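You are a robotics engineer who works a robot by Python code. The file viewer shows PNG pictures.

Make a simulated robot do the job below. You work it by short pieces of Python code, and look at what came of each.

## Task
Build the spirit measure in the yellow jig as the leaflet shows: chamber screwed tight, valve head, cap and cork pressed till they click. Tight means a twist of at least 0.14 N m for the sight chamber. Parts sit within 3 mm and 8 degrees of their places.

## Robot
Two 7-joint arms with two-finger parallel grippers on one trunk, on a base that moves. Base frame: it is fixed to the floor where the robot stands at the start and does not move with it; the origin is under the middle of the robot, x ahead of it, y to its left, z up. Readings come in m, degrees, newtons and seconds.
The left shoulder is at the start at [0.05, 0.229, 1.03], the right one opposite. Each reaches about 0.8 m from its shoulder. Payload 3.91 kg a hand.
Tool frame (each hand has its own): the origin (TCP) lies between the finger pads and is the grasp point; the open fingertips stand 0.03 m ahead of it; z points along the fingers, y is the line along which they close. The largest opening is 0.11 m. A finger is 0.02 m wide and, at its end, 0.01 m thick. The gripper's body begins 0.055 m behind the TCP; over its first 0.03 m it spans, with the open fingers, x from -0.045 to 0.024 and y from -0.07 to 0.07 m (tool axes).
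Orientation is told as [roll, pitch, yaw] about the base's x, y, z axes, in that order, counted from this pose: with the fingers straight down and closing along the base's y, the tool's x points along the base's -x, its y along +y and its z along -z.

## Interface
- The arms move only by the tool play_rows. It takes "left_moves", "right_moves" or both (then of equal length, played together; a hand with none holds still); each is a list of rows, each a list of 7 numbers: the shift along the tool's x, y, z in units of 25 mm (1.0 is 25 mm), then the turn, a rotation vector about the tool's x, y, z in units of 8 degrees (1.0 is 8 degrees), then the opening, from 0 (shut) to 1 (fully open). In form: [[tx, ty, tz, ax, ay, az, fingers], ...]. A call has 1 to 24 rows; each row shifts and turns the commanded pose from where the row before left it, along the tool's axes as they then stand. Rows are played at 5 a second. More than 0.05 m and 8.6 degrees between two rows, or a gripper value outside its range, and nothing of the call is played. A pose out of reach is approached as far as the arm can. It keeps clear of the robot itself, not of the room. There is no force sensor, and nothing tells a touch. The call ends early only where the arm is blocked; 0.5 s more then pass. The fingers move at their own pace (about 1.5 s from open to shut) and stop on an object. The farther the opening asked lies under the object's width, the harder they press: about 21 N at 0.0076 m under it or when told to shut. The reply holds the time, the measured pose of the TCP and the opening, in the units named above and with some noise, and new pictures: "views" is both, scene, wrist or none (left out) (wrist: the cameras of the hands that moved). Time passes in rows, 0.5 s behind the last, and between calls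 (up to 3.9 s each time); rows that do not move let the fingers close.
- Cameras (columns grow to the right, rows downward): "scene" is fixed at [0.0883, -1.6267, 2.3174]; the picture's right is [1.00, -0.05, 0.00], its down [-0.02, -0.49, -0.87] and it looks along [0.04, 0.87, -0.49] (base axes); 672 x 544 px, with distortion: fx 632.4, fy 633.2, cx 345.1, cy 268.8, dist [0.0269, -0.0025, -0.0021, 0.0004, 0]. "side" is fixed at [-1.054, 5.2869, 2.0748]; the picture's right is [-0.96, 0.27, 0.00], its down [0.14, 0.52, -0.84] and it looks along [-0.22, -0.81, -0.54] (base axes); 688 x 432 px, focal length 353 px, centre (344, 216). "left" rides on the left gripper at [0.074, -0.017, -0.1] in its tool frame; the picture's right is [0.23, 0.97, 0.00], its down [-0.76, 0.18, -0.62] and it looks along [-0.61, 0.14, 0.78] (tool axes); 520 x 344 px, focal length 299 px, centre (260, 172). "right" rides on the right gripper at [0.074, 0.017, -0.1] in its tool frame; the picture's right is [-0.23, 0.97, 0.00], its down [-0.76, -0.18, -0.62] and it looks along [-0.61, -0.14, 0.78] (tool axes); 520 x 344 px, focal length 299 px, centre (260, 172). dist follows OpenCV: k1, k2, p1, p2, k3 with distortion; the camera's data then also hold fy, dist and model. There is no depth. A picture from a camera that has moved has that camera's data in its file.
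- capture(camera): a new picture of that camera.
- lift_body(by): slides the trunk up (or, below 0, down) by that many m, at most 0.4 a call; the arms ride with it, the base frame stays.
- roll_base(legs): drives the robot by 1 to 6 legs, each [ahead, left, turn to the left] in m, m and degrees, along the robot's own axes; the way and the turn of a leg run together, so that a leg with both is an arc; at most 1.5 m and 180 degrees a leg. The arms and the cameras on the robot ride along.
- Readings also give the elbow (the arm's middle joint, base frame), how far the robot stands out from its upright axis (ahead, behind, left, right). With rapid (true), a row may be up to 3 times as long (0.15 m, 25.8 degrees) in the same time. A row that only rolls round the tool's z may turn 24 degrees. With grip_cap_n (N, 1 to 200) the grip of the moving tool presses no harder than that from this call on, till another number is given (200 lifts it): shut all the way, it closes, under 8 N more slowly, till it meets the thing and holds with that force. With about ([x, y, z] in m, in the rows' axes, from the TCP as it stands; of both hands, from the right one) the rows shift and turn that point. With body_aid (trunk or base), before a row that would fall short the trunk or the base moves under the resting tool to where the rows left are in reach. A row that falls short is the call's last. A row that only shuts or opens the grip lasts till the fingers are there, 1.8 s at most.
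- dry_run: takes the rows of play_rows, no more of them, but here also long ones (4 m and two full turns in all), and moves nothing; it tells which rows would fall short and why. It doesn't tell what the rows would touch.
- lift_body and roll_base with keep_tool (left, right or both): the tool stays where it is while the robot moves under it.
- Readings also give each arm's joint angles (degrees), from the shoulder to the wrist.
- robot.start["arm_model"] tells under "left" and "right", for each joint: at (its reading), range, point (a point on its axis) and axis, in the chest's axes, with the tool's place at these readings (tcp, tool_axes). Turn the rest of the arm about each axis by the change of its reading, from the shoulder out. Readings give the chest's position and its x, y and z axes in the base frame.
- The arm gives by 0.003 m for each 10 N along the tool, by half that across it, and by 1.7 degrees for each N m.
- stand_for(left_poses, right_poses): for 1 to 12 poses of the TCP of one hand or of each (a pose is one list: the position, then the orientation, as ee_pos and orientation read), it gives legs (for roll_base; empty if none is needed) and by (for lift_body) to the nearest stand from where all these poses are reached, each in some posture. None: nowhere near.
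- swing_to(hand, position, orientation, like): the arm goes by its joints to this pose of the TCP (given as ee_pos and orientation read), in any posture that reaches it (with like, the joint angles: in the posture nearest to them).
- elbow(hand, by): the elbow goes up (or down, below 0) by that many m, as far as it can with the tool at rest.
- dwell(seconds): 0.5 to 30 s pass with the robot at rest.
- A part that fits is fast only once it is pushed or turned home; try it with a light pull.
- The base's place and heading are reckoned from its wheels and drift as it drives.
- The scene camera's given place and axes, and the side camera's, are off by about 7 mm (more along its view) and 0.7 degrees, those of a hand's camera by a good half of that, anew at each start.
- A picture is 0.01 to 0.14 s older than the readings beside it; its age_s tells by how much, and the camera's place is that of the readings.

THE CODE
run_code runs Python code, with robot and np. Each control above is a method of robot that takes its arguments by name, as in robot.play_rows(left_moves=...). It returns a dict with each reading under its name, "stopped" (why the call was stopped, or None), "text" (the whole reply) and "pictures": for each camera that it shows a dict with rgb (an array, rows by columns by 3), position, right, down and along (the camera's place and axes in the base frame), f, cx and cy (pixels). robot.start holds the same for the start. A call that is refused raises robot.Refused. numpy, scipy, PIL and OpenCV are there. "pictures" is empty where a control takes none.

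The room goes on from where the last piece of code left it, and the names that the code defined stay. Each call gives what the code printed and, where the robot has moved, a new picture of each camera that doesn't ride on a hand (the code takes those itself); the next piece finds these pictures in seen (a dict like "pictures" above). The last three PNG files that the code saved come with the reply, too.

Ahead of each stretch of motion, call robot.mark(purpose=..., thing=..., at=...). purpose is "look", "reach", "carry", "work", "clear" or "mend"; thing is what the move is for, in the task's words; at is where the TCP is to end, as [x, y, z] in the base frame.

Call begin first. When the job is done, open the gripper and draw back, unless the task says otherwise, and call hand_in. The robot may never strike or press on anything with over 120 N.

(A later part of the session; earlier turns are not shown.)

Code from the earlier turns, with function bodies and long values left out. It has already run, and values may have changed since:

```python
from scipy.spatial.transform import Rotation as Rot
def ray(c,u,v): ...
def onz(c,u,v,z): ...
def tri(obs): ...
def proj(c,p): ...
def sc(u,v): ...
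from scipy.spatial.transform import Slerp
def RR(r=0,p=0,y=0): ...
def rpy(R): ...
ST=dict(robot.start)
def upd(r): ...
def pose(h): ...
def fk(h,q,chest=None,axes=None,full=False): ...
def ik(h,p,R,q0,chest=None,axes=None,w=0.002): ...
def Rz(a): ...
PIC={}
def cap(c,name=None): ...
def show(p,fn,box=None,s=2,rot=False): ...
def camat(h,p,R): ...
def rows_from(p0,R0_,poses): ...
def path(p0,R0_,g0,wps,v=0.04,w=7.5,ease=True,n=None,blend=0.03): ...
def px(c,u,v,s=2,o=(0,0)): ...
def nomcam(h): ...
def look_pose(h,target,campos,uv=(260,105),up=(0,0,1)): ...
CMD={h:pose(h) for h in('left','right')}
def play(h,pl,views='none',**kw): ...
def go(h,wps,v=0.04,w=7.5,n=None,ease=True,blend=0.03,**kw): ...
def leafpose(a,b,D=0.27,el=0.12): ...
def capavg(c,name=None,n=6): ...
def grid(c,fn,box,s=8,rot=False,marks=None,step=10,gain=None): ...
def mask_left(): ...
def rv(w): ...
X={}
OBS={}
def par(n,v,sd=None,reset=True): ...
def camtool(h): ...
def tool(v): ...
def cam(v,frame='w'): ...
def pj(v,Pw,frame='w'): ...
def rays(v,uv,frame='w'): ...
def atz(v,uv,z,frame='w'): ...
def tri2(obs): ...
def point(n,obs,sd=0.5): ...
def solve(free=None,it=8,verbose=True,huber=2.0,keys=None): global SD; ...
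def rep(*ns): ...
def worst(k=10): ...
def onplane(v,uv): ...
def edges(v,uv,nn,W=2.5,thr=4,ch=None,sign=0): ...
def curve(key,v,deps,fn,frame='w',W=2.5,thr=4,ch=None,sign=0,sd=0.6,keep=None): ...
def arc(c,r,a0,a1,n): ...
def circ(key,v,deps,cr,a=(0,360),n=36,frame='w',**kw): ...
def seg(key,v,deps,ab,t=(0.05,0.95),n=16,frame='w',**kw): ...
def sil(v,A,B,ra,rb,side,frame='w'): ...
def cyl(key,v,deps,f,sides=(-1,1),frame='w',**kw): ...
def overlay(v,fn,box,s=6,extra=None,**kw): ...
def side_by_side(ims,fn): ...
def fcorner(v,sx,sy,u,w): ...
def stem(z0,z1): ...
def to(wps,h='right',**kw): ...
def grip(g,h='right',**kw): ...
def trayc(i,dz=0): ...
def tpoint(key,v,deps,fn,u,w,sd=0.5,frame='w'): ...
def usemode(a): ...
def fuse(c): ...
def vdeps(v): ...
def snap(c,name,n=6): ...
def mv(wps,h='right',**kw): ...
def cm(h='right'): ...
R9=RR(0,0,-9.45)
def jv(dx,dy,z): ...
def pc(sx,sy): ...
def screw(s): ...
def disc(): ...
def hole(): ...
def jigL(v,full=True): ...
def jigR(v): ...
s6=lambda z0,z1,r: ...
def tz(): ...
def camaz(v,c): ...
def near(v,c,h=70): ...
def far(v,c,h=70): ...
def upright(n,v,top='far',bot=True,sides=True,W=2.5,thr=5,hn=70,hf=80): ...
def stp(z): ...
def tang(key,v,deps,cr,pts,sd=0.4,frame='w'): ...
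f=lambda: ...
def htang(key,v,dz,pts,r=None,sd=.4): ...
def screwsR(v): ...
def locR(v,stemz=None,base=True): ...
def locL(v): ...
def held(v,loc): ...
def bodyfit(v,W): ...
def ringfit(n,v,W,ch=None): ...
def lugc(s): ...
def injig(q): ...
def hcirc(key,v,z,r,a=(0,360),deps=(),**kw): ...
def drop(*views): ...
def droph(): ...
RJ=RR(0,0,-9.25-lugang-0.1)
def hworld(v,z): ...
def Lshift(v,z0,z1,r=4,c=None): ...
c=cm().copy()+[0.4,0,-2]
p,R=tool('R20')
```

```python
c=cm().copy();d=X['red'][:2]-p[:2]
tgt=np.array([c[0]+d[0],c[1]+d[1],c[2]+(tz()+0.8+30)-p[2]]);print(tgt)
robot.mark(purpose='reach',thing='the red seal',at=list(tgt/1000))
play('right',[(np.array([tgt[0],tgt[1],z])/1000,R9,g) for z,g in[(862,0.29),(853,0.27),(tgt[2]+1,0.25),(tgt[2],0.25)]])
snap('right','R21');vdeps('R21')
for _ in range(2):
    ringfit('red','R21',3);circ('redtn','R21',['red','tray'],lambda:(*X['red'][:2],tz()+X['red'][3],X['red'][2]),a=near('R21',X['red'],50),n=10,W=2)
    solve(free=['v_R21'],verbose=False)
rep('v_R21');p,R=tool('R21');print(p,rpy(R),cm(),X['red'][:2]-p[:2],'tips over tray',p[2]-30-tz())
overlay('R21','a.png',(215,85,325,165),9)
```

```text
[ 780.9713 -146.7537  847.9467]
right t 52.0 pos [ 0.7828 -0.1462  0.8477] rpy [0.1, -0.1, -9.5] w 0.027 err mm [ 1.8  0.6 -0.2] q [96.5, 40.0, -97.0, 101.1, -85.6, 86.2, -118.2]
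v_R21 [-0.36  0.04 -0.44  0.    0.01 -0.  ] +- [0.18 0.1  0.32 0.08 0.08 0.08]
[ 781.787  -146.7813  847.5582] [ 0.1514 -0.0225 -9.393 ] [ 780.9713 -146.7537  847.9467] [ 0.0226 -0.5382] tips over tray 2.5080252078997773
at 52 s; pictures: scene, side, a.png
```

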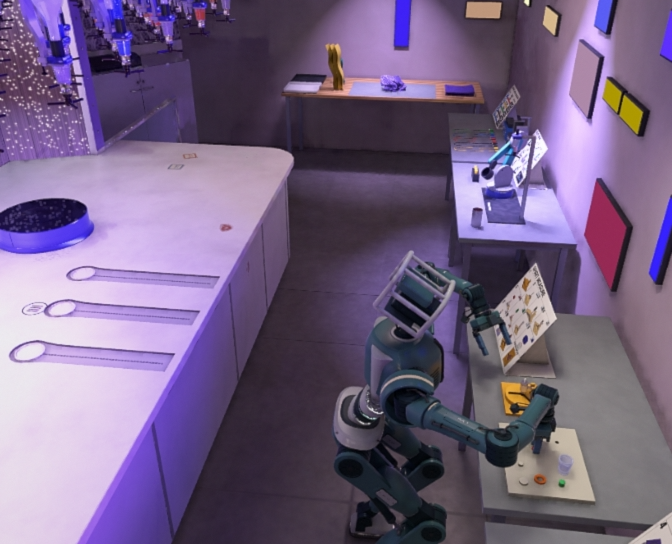

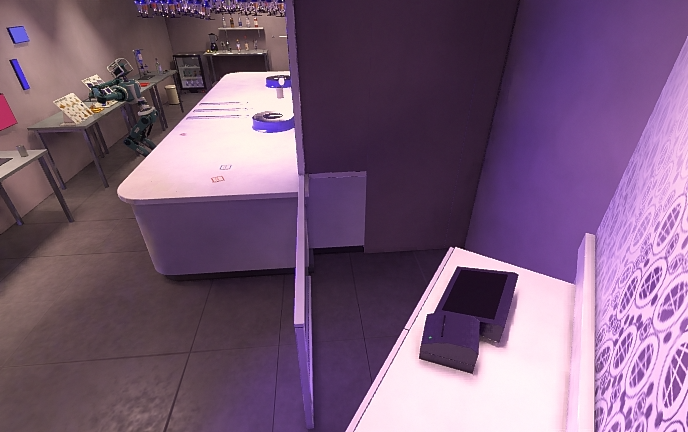

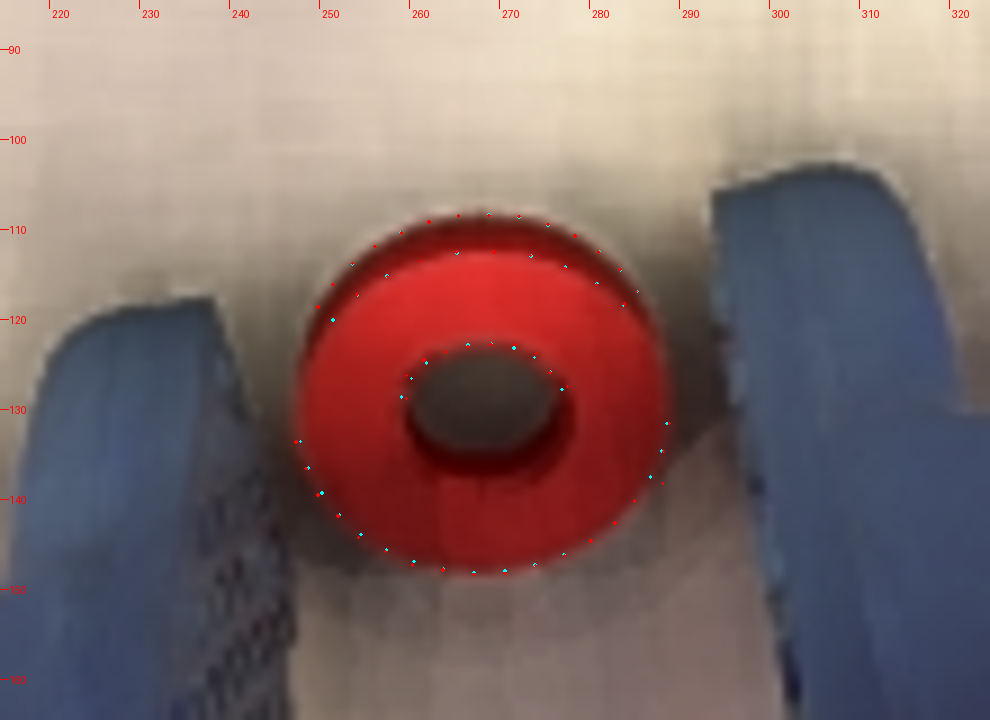

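```python
c=cm().copy()+[0,-0.5,-1.8]
play('right',[(c/1000,R9,0.25),(c/1000,R9,0.24)]+[(c/1000,R9,0.12)]*3,grip_cap_n=14)
snap('right','R22');vdeps('R22')
p,R=tool('R22');zb=p[2]-tz();print(zb)
droph();par('h',[0,0,zb],[3,.5,.7])
def hring(v,r,t,ri,W=3):
    hcirc('ht',v,-t,r,a=(130,230),n=14,W=W,thr=15);hcirc('htn',v,-t,r,a=(-40,60),n=12,W=2,thr=10)
    hcirc('hh',v,-t,ri,a=(-60,80),n=10,W=W,thr=10);hcirc('hb',v,0,r,a=(-40,60),n=14,W=2,thr=15)
for _ in range(3): hring('R22',10.71,4.5,4.92);solve(free=['h'],verbose=False)
rep('h');hs=X['h'].copy()
overlay('R22','a.png',(215,85,325,165),9)
```

```text
right t 53.5 pos [ 0.7832 -0.1464  0.8454] rpy [0.0, -0.2, -9.5] w 0.0209 err mm [ 2.2  0.9 -0.7] q [96.4, 39.9, -97.0, 101.0, -85.8, 86.1, -118.2]
30.479561215487934
h [ 0.4   0.05 30.2 ] +- [0.28 0.1  0.51]
at 54 s; pictures: scene, side, a.png
```

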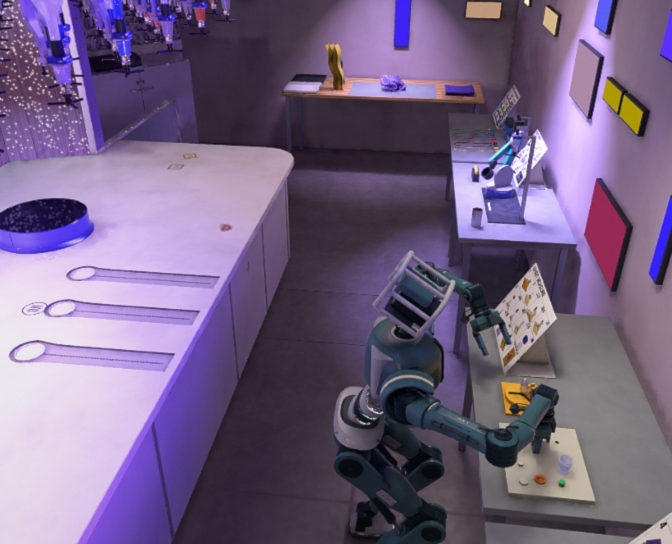

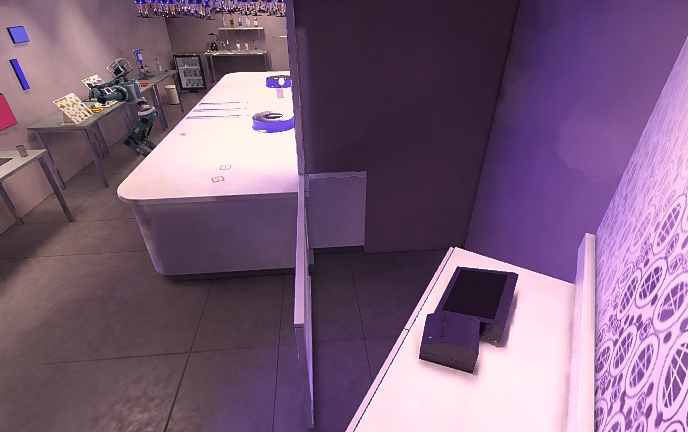

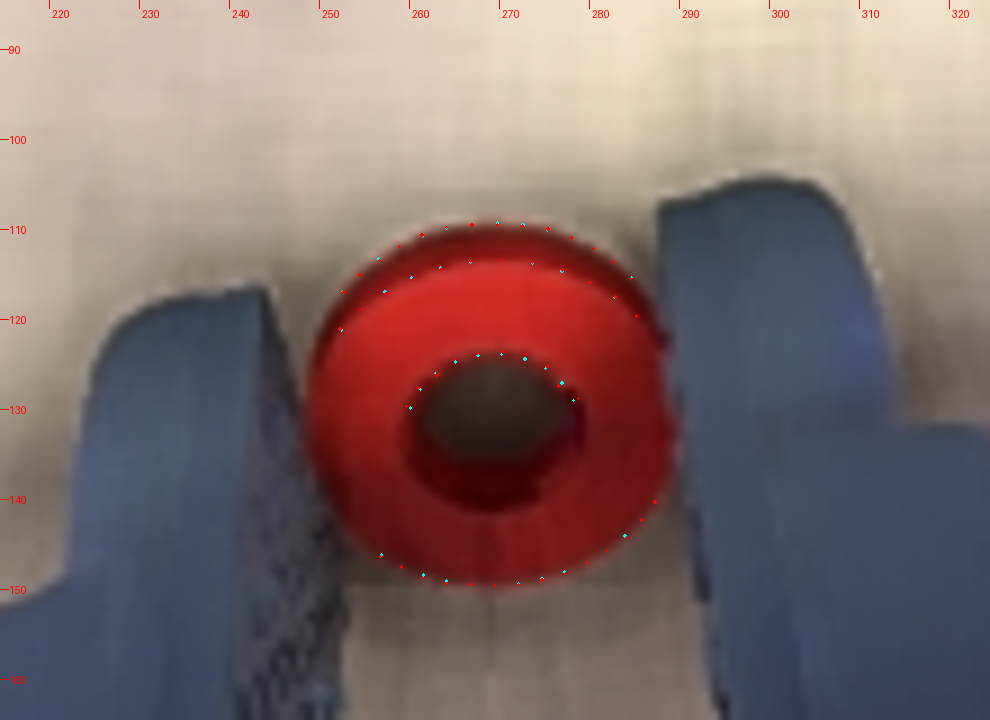

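```python
BI=np.array([2.3,0.7,1.1])
def carry(tg,R1,g,Rmid=None,lift=35,zc=None,v=0.04):
    c=cm().copy();R0_=CMD['right'][1]
    mid=c+(tg-c)*0.15;mid[2]=zc if zc else tg[2]-5
    Rm=Slerp([0,1],Rot.from_matrix([R0_,R1]))(0.25).as_matrix()
    return mv([(c+[0,0,lift],R0_,g),(mid,Rm,g),(tg+[-3,-28,12],R1,g),(tg+[0,0,7],R1,g),(tg,R1,g)],v=v,blend=0.02)
tg=X['tip']+[0,0,5]-R9@hs-BI;print(tg)
robot.mark(purpose='carry',thing='the red seal',at=[0.813,0.101,0.916])
carry(tg,R9,0.12,zc=915)
snap('right','R23');snap('left','L23')
locR('R23',None,False);locL('L23')
droph();par('h',hs,[1,.5,.7])
for _ in range(3):
    hring('R23',10.71,4.5,4.92)
    circ('hbl','L23',['h'],lambda:(*hworld('R23',0),10.71),a=(130,215),n=10,W=2,ch=(1,-1,0),thr=10)
    solve(free=['h'],verbose=False)
rep('h');print('bottom',hworld('R23',0),'tip',X['tip'],Lshift('L23',888,897,c=X['tip']))
side_by_side([overlay('R23',None,(235,55,305,160),7),overlay('L23',None,(240,90,290,135),16,rot=True,extra=pj('L23',[[*X['tip'][:2],z] for z in range(890,925,2)]))],'a.png')
```

```text
[811.2483 100.4476 935.7536]
right t 55.7 pos [0.8141 0.0996 0.9352] rpy [0.0, -0.2, -9.5] w 0.0209 err mm [ 2.9 -0.8 -0.6] q [103.5, -3.2, -90.3, 68.8, -77.1, 93.8, -106.4]
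R23 tool [813.77  98.7  935.8 ] [-0.04 -0.16 -9.41] rel cmd [ 2.52 -1.75  0.04] rms [0.4, 0.3, 0.2, 0.3, 0.2, 0.2]
L23 [ 0.   -0.02 -0.06  0.    0.01  0.  ]
h [ 0.5   0.01 29.98] +- [0.16 0.09 0.25]
bottom [813.3602  98.7511 905.8155] tip [813.1603 101.262  901.6489] (array([-0.07,  3.97]), array([0.78, 0.63]))
at 56 s; pictures: scene, side, a.png
```

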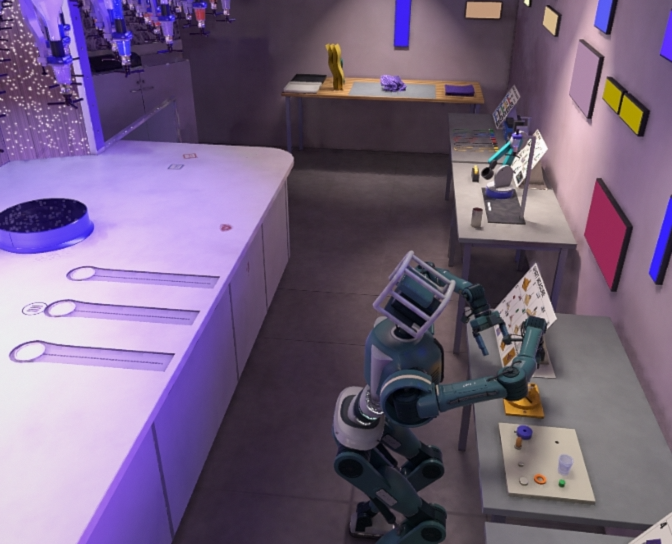

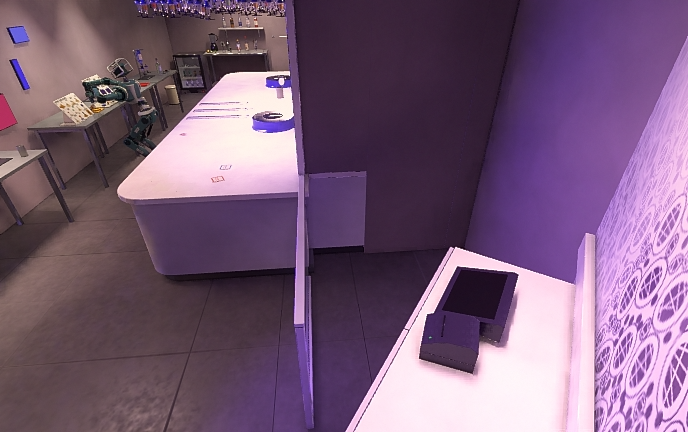

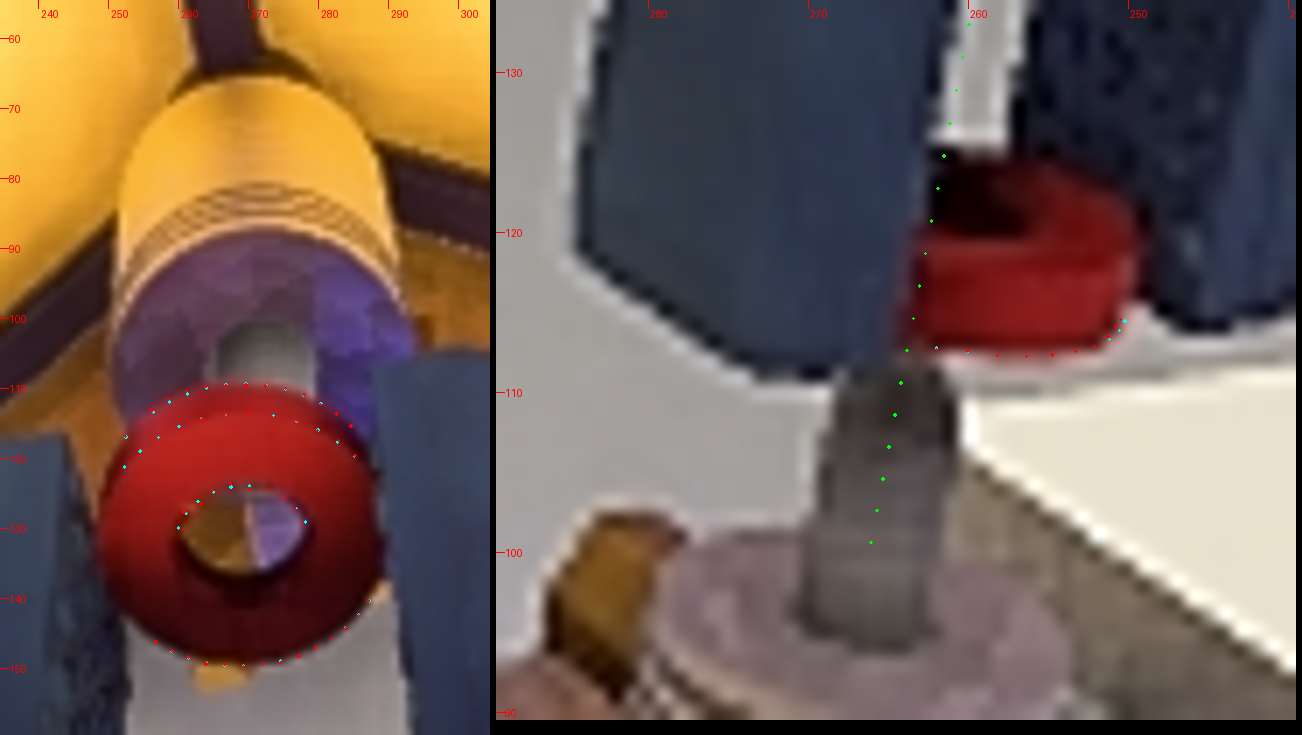

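```python
c=cm().copy();d=np.array([-0.2,2.3,0])
play('right',[((c+d*k+[0,0,z])/1000,R9,0.12) for k,z in[(.7,-1),(1,-2.5)]])
snap('right','R24');snap('left','L24')
locR('R24',None,False);locL('L24');print('bottom',hworld('R24',0),'tip',X['tip'])
side_by_side([grid(PIC['R24'],None,(235,55,305,160),7),overlay('L24',None,(240,90,290,135),16,rot=True,extra=pj('L24',arc(hworld('R24',0),10.71,0,360,30)[0]))],'a.png')
```

```text
right t 56.4 pos [0.8134 0.1018 0.9324] rpy [0.0, -0.2, -9.5] w 0.0209 err mm [ 2.4 -0.9 -0.9] q [103.3, -3.5, -90.5, 68.9, -77.3, 93.5, -106.1]
R24 tool [813.07 101.47 933.48] [-0.   -0.22 -9.42] rel cmd [ 2.02 -1.27  0.23] rms [0.4, 0.3, 0.2, 0.3, 0.2, 0.2]
L24 [ 0.    0.03 -0.11  0.    0.01  0.  ]
bottom [812.6926 101.542  903.4978] tip [813.1603 101.262  901.6489]
at 56 s; pictures: scene, side, a.png
```

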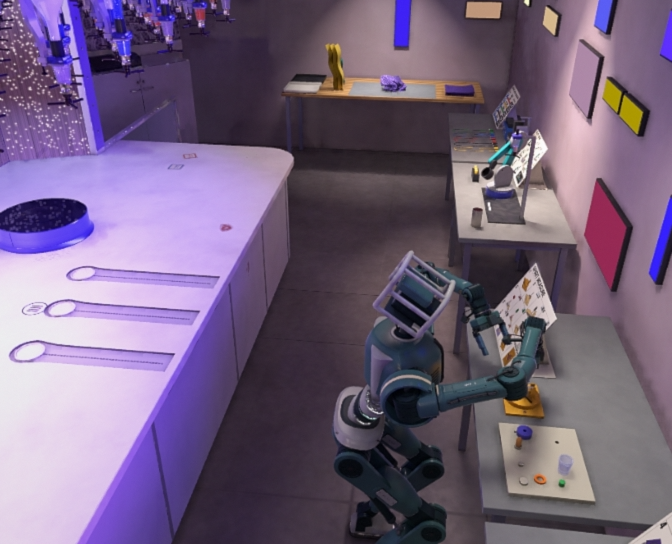

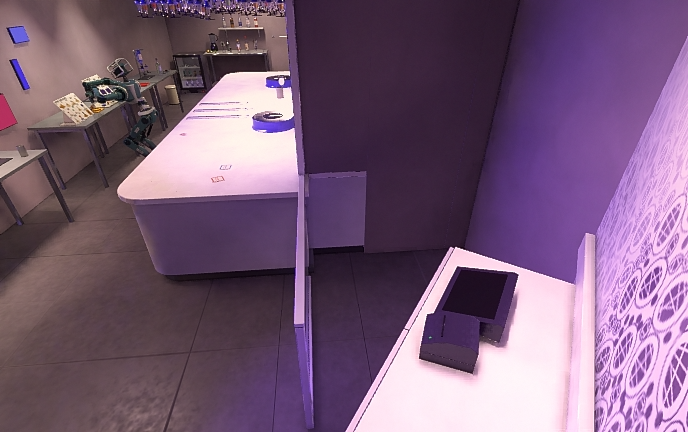

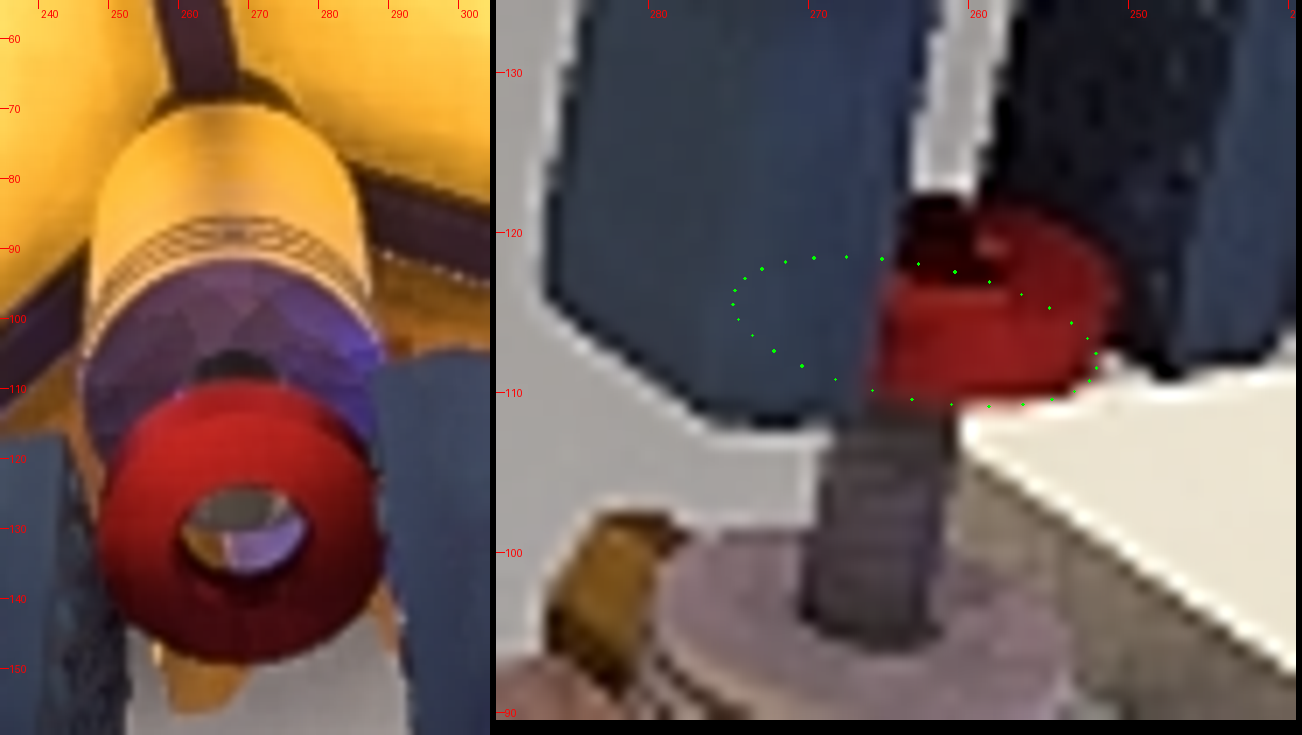

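```python
c=cm().copy();d=np.array([0.4,-0.3,0])
play('right',[((c+d*k+[0,0,z])/1000,R9,0.12) for k,z in[(1,-2),(1,-7),(1,-13),(1,-17),(1,-18.2)]])
snap('right','R25');snap('left','L25')
locR('R25',None,False);print('bottom',hworld('R25',0))
side_by_side([grid(PIC['R25'],None,(235,75,305,180),7),grid(PIC['L25'],None,(240,75,290,120),16,rot=True)],'a.png')
RG=RR(0,0,8);print(ik('right',np.array([0.8185,-0.297,0.85]),RG,ST['right_joint angles']))
```

```text
right t 57.5 pos [0.8134 0.1026 0.9162] rpy [0.0, -0.2, -9.5] w 0.0209 err mm [2.  0.2 1.1] q [101.8, -3.5, -91.5, 69.5, -78.4, 92.0, -105.8]
R25 tool [813.02 102.82 916.65] [ 0.01 -0.15 -9.35] rel cmd [1.57 0.37 1.59] rms [0.3, 0.2, 0.2, 0.2, 0.3, 0.2]
bottom [812.6074 102.8994 886.6627]
(array([  97.,   51.,  -98.,   85.,  -86.,   88., -162.]), 0.0, 0.0)
at 58 s; pictures: scene, side, a.png
```

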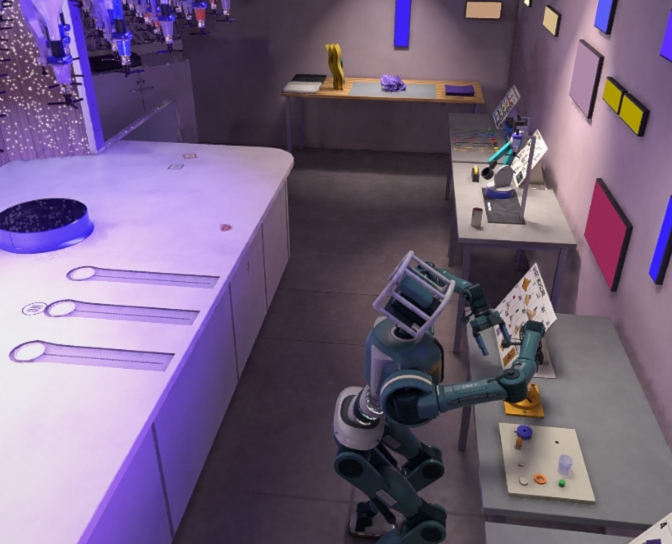

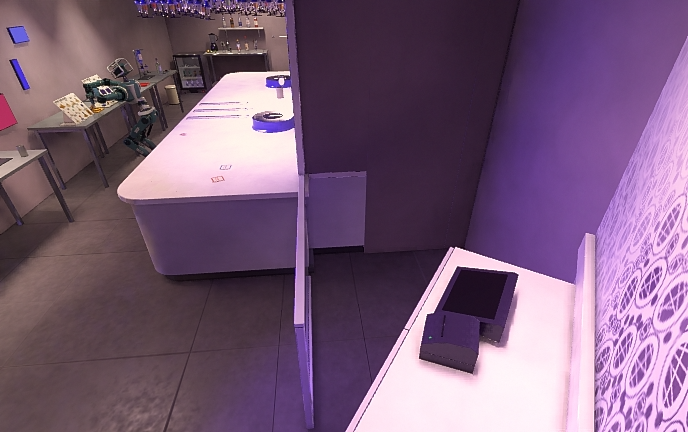

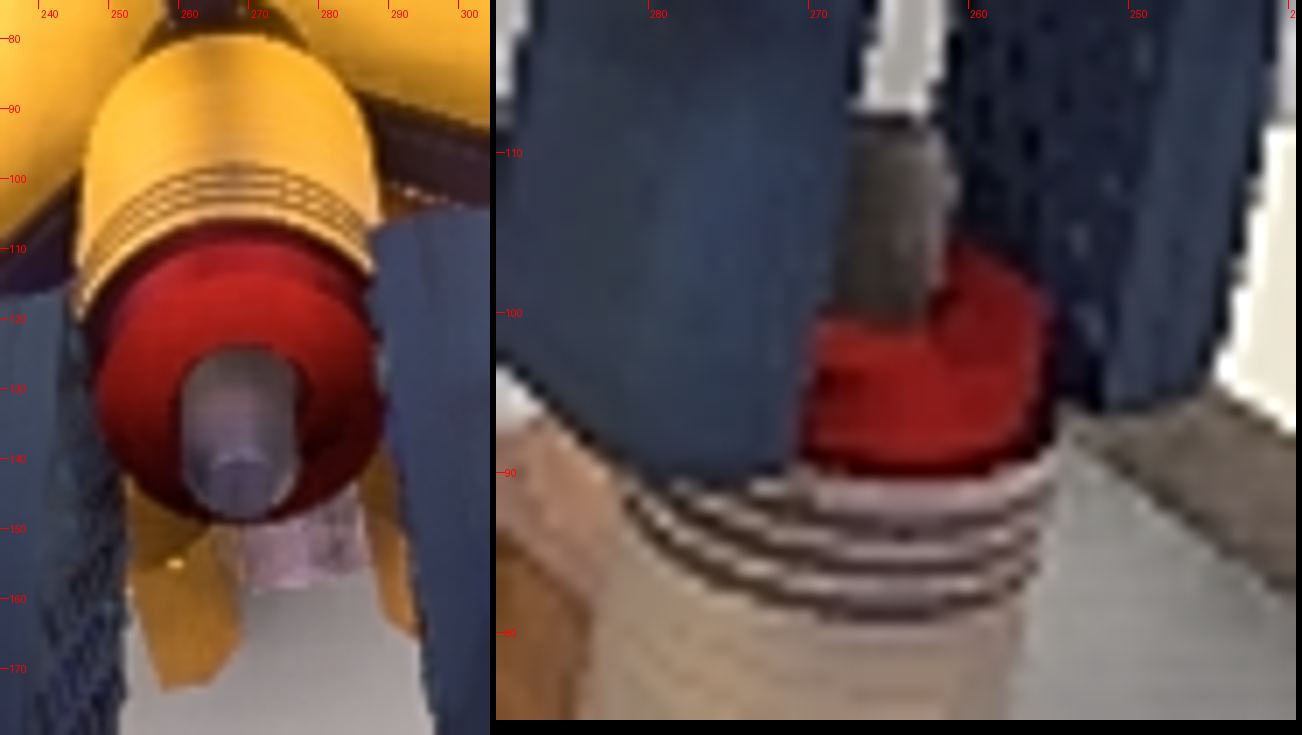

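```python
c=cm().copy()+[0.2,-1.2,-1.0]
play('right',[(c/1000,R9,0.12),(c/1000,R9,0.12),(c/1000,R9,0.27),(c/1000,R9,0.28),((c+[0,0,12])/1000,R9,0.28),((c+[0,0,28])/1000,R9,0.28)]) if robot.mark(purpose='clear',thing='the red seal',at=[c[0]/1000,c[1]/1000,0.945]) or True else None
snap('right','R26');snap('left','L26')
robot.mark(purpose='reach',thing='the green valve head',at=[0.8185,-0.297,0.88])
mv([([810,50,950],R9,0.27),([812,-275,930],RR(0,0,6),0.24),([817,-297,905],RG,0.24),([817,-297,878],RG,0.24)],v=0.045,blend=0.02)
snap('right','R27')
side_by_side([grid(PIC['L26'],None,(245,35,305,125),7,rot=True),grid(PIC['R26'],None,(230,50,310,160),6)],'a.png')
grid(PIC['R27'],'b.png',(180,30,460,190),5)
```

```text
right t 59.5 pos [0.813  0.1029 0.9425] rpy [-0.2, 0.0, -9.3] w 0.031 err mm [1.4 1.7 0.4] q [104.0, -4.1, -89.8, 67.6, -76.7, 94.8, -106.7]
right t 62.3 pos [ 0.816  -0.2993  0.8789] rpy [0.0, 0.2, 7.9] w 0.0271 err mm [-1.  -2.3  0.9] q [97.5, 51.0, -94.0, 84.8, -85.4, 92.4, -162.3]
at 62 s; pictures: scene, side, a.png, b.png
```

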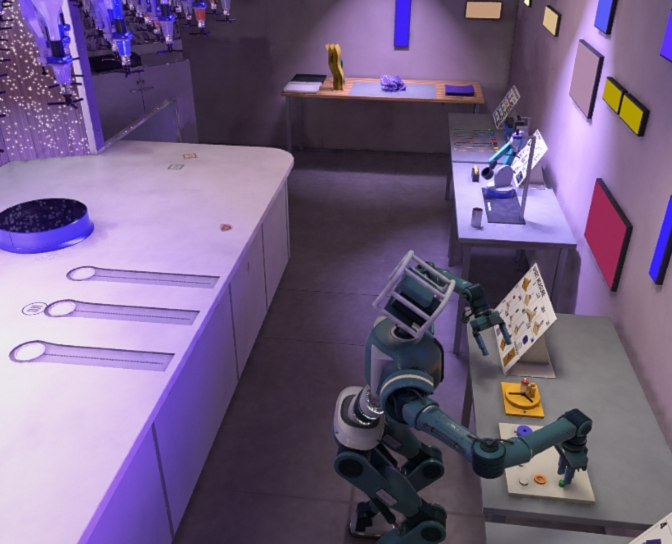

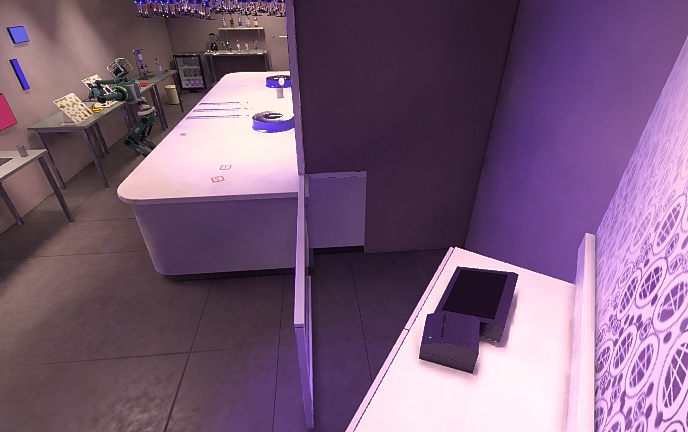

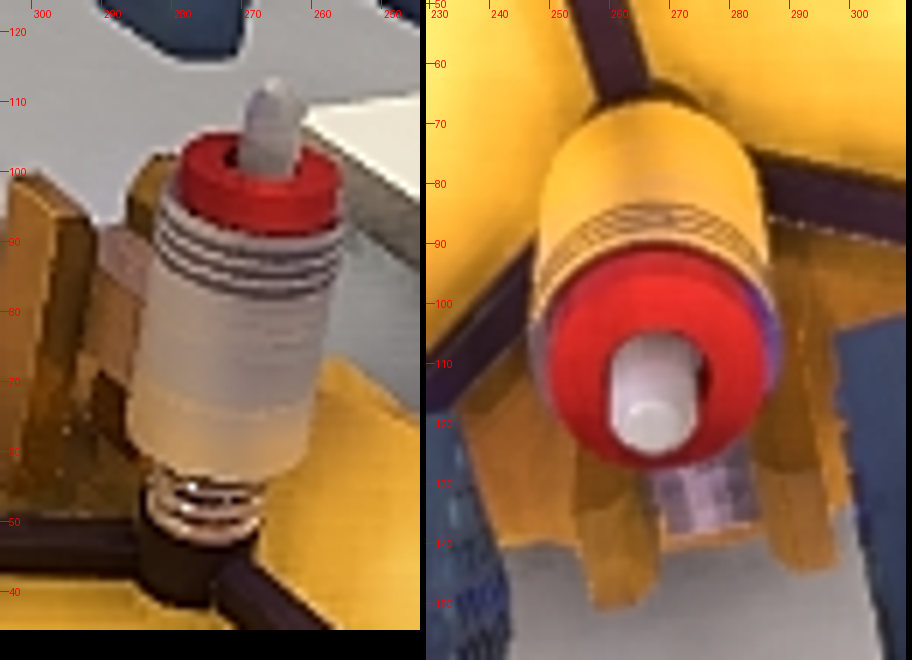

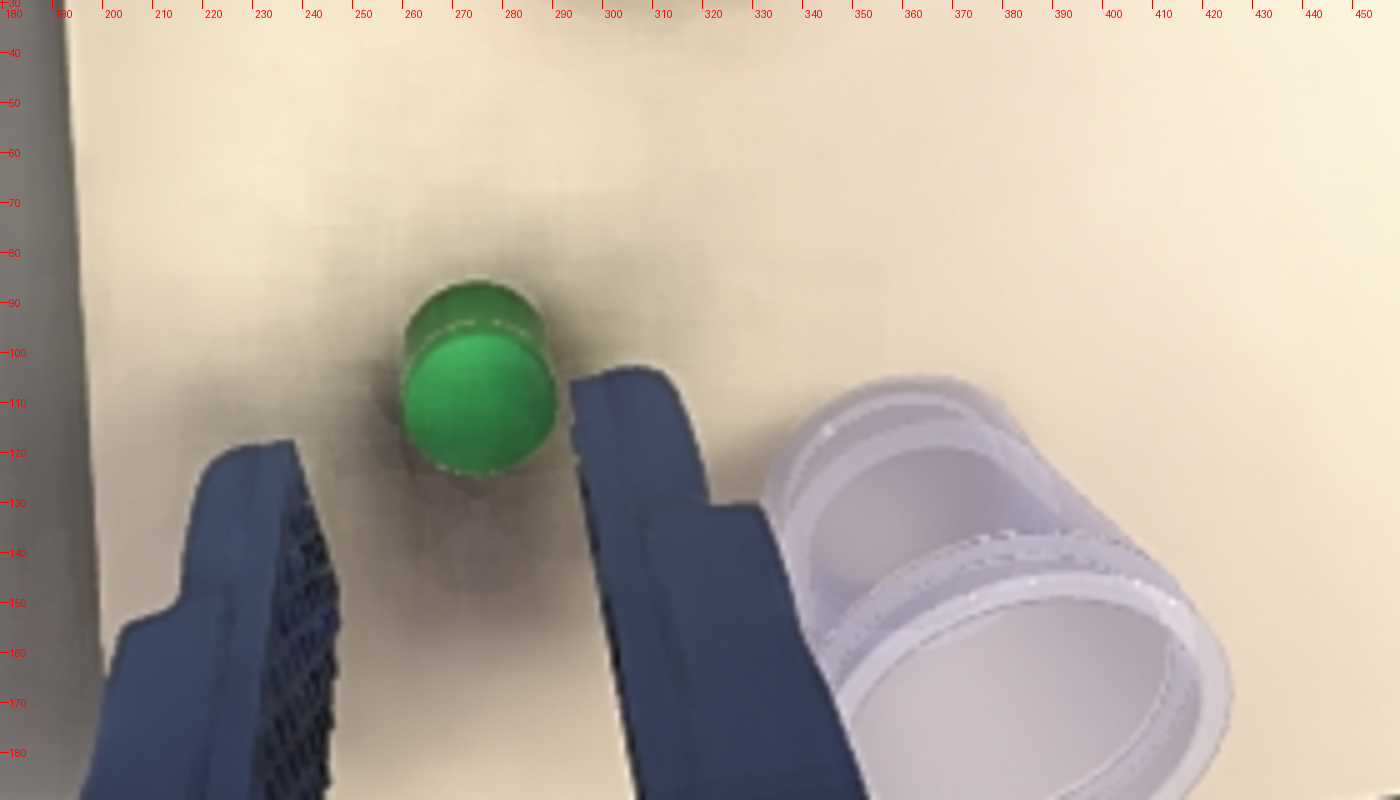

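```python
droph()
locR('R26',None,False);locL('L26')
for k in[k for k in OBS if 'tip' in OBS[k][0] or 'bj' in OBS[k][0]]: OBS.pop(k)
for _ in range(2):
    circ('bjb','R26',['bj'],lambda:(X['bj'][0],X['bj'][1],X['bj'][2]-33.5,12.54),a=near('R26',X['bj'],70),n=12,W=2,thr=10)
    circ('bjb','L26',['bj'],lambda:(X['bj'][0],X['bj'][1],X['bj'][2]-33.5,12.54),a=near('L26',X['bj'],75),n=14,W=1.5,thr=10)
    cyl('bjs','L26',['bj'],lambda:([*X['bj'][:2],X['bj'][2]-30],[*X['bj'][:2],X['bj'][2]-3],12.54,12.54),n=12,W=1.5)
    for v in('R26','L26'):
        cyl('tips',v,['tip'],lambda:([*X['tip'][:2],891],[*X['tip'][:2],897],4,4),n=8,W=1.5)
    circ('tipt','R26',['tip'],lambda:(*X['tip'],2.4),a=near('R26',X['tip'],70),n=8,W=1.2)
    circ('tipt','L26',['tip'],lambda:(*X['tip'],2.4),a=far('L26',X['tip'],50),n=5,W=1.2)
    solve(free=['bj','tip'],verbose=False)
rep('bj','tip')
for k in[k for k in OBS if k[0] in('p_green','p_ch')]: OBS.pop(k)
vdeps('R27');print(atz('R27',[274.3,99.5],tz()),tri2([('R27',275.2,110),('R2',205.3,145)]))
par('gr',[*atz('R27',[274.3,99.5],tz())[0,:2],8.5,14])
for _ in range(3):
    for v in('R27','R2'): upright('gr',v,sides=v=='R27',W=2.5,thr=15)
    seg('te12','R27',['tray'],lambda:(trayc(1),trayc(2)),t=(0.15,0.55),n=20,thr=15,W=4)
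    solve(free=['gr','v_R27'],verbose=False)
rep('gr','v_R27');p,R=tool('R27');print(p,rpy(R),cm(),X['gr'][:2]-p[:2])
par('ch',[842,-243,15.5,48,19])
def chc(top): c=X['ch'];return (c[0],c[1],tz()+c[3],c[4]) if top else (c[0],c[1],tz(),c[2])
tang('cht','R27',['ch','tray'],lambda:chc(1),[(426,169),(400,143.8),(385,143.6),(360,154),(416,189)],1)
tang('chb','R27',['ch','tray'],lambda:chc(0),[(364,104.4),(345,110.5),(334,123),(378,109)],1)
tang('cht','R2',['ch','tray'],lambda:chc(1),[(236.2,165),(274.8,166),(255.5,182),(255.5,151)],1)
tang('chb','R2',['ch','tray'],lambda:chc(0),[(255.5,129),(244,134.5),(267,134.5)],1)
solve(free=['ch'],verbose=False);rep('ch')
ex=lambda v:np.vstack([pj(v,arc(chc(t)[:3],chc(t)[3],0,360,40)[0]) for t in(0,1)])
overlay('R27','a.png',(180,30,460,220),5,extra=ex('R27'))
side_by_side([overlay('R2',None,(190,120,285,190),7,extra=ex('R2')),overlay('L2',None,(135,90,180,140),12,extra=ex('L2'),rot=True)],'b.png')
```

```text
R26 tool [812.68 103.06 942.46] [-0.19  0.09 -9.27] rel cmd [1.03 1.81 0.4 ] rms [0.3, 0.2, 0.1, 0.3, 0.2, 0.2]
L26 [ 0.03  0.02 -0.03  0.    0.    0.  ]
bj [813.15 102.39 885.19] +- [0.15 0.17 0.28]
tip [812.99 102.13 901.71] +- [0.19 0.12 0.31]
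[[ 816.0536 -295.4651  815.0502]] [ 816.6362 -295.4574  826.2203]
gr [ 815.19 -295.03    8.68   15.14] +- [0.25 0.14 0.1  0.51]
v_R27 [-0.67  0.25 -0.23  0.    0.02 -0.02] +- [0.24 0.15 0.34 0.08 0.08 0.08]
[ 815.7638 -299.1436  879.4678] [-0.0043  0.2443  7.9034] [ 817. -297.  878.] [-0.5767  4.1177]
ch [ 839.57 -241.63   16.34   51.58   20.85] +- [0.79 0.36 0.64 0.82 0.34]
at 62 s; pictures: a.png, b.png
```

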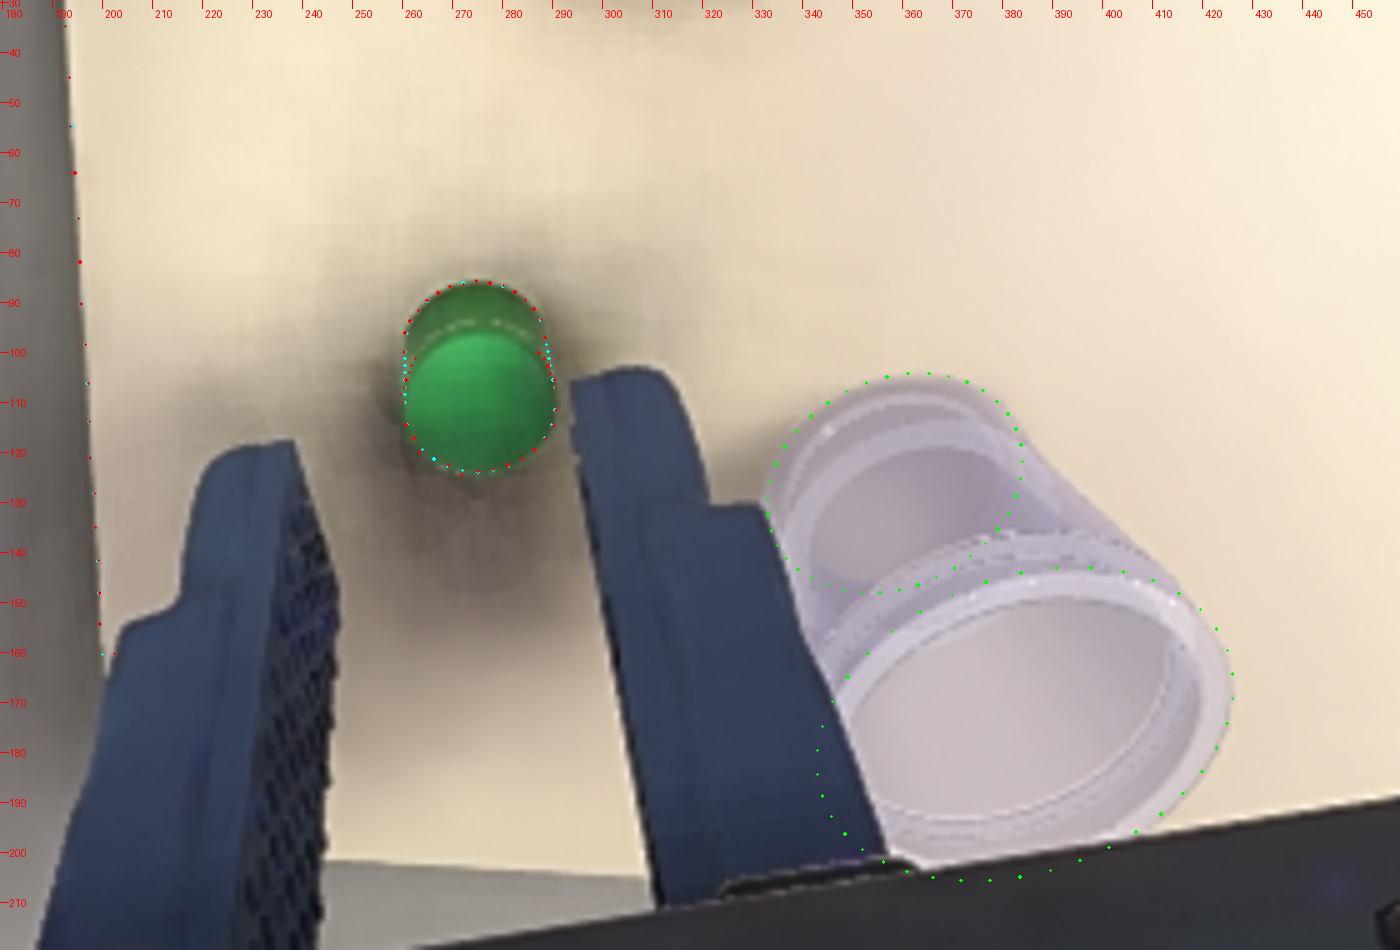

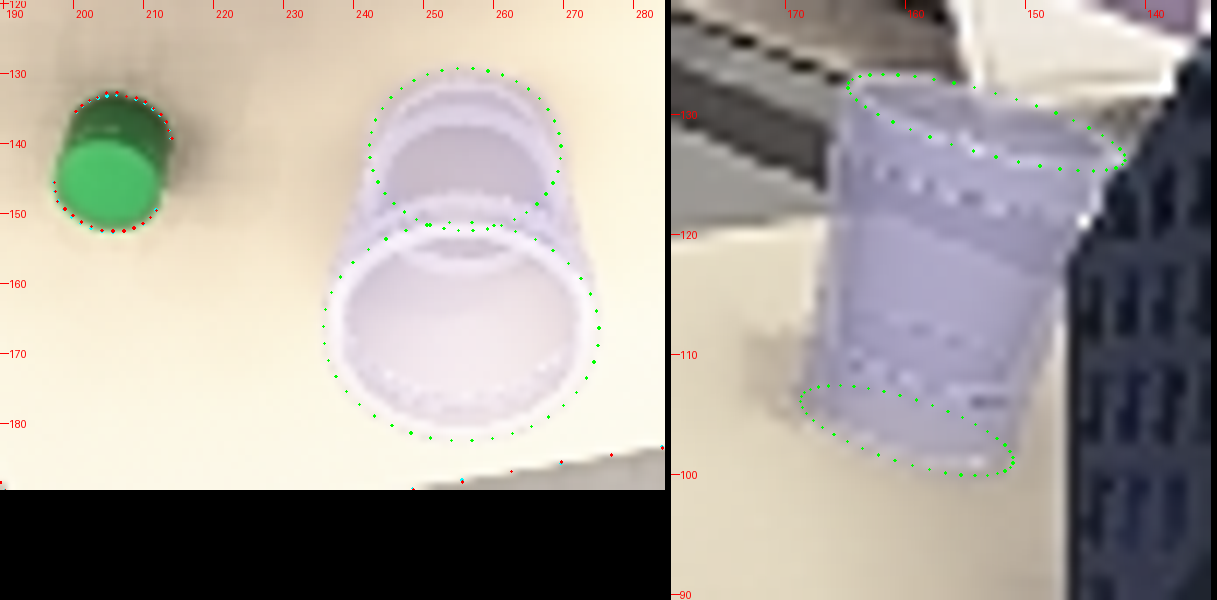

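```python
c=cm().copy();d=X['gr'][:2]-p[:2]
tgt=np.array([c[0]+d[0]-0.5,c[1]+d[1]-0.6,c[2]+(tz()+4.3+30)-p[2]]);print(tgt)
robot.mark(purpose='reach',thing='the green valve head',at=list(tgt/1000))
play('right',[(np.array([tgt[0],tgt[1],z])/1000,RG,g) for z,g in[(872,0.24),(860,0.24),(tgt[2]+2,0.23),(tgt[2],0.23)]]+[(tgt/1000,RG,0.0)]*3,grip_cap_n=200)
snap('right','R28');vdeps('R28')
p,R=tool('R28');zb=p[2]-tz();print(zb)
droph();par('h',[0,0,zb],[3,.5,.7])
def hcup(v,r,t,W=3,ch=None):
    hcirc('ht',v,-t,r,a=(130,230),n=14,W=W,thr=10,ch=ch);hcirc('hb',v,0,r,a=(-45,65),n=14,W=W,thr=10,ch=ch)
for _ in range(3): hcup('R28',8.68,15.14);solve(free=['h'],verbose=False)
rep('h');hs=X['h'].copy()
overlay('R28','a.png',(215,85,325,165),9)
```

```text
[ 815.9233 -293.4823  847.8824]
right t 64.3 pos [ 0.8179 -0.2937  0.8469] rpy [0.0, -0.3, 7.9] w 0.0169 err mm [ 2.  -0.2 -1. ] q [94.2, 50.9, -94.8, 86.0, -87.4, 88.4, -161.1]
32.62652755908641
h [ 1.56  0.03 32.94] +- [0.31 0.13 0.51]
at 64 s; pictures: scene, side, a.png
```

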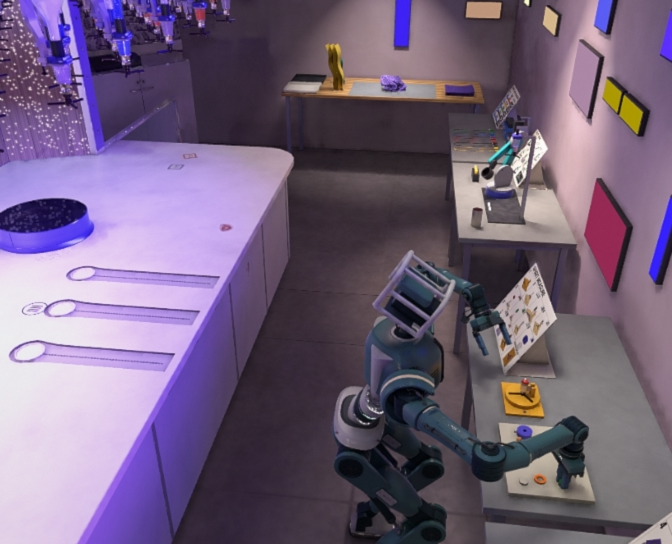

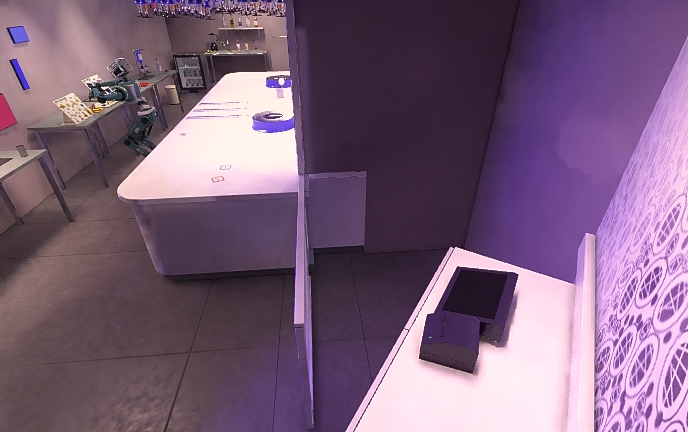

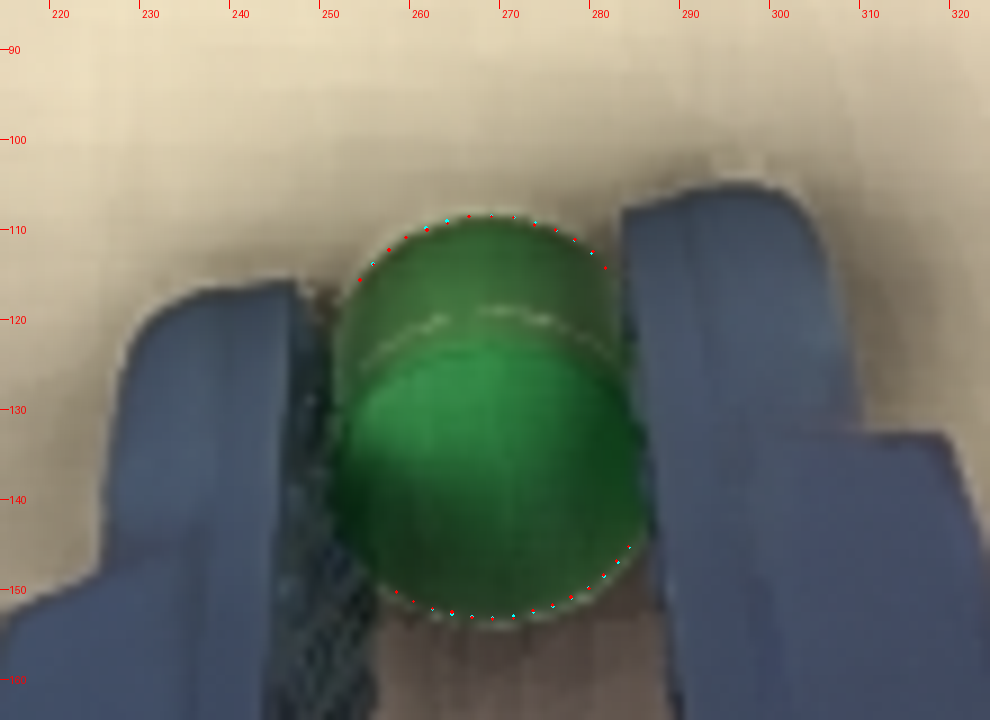

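```python
BI=np.array([2.0,0.3,0.9])
tg=X['tip']+[0,0,4.5]-R9@hs-BI;print(tg)
robot.mark(purpose='carry',thing='the green valve head',at=[0.814,0.102,0.925])
carry(tg,R9,0.0,lift=65,zc=935,v=0.043)
snap('right','R29');snap('left','L29')
locR('R29',None,False);locL('L29')
droph();par('h',hs,[1,.5,.7])
GCH=(-0.5,1,-0.5)
for _ in range(3):
    hcup('R29',8.68,15.14,2.5,GCH)
    circ('hbl','L29',['h'],lambda:(*hworld('R29',0),8.68),a=(110,215),n=10,W=2,thr=10)
    solve(free=['h'],verbose=False)
rep('h');print('bottom',hworld('R29',0),'tip',X['tip'],Lshift('L29',891,897,c=X['tip']))
side_by_side([overlay('R29',None,(235,55,305,160),7),overlay('L29',None,(240,90,290,135),16,rot=True,extra=pj('L29',[[*X['tip'][:2],z] for z in range(890,925,2)]))],'a.png')
```

```text
[812.5195 101.5433 938.2495]
right t 67.4 pos [0.8131 0.103  0.9388] rpy [-0.2, 0.1, -9.4] w 0.0169 err mm [0.6 1.5 0.6] q [103.6, -3.9, -89.8, 68.1, -77.2, 94.5, -106.3]
R29 tool [812.68 102.44 939.15] [-0.22  0.06 -9.39] rel cmd [0.16 0.9  0.9 ] rms [0.3, 0.2, 0.1, 0.2, 0.2, 0.2]
L29 [-0.   -0.02 -0.07  0.    0.01  0.  ]
no edge ht R29
no edge ht R29
no edge ht R29
h [ 2.24  0.21 32.23] +- [0.17 0.16 0.24]
bottom [810.4497 102.8978 906.9279] tip [812.9881 102.1303 901.7125] (array([0.05, 4.08]), array([0.77, 0.63]))
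at 67 s; pictures: scene, side, a.png
```

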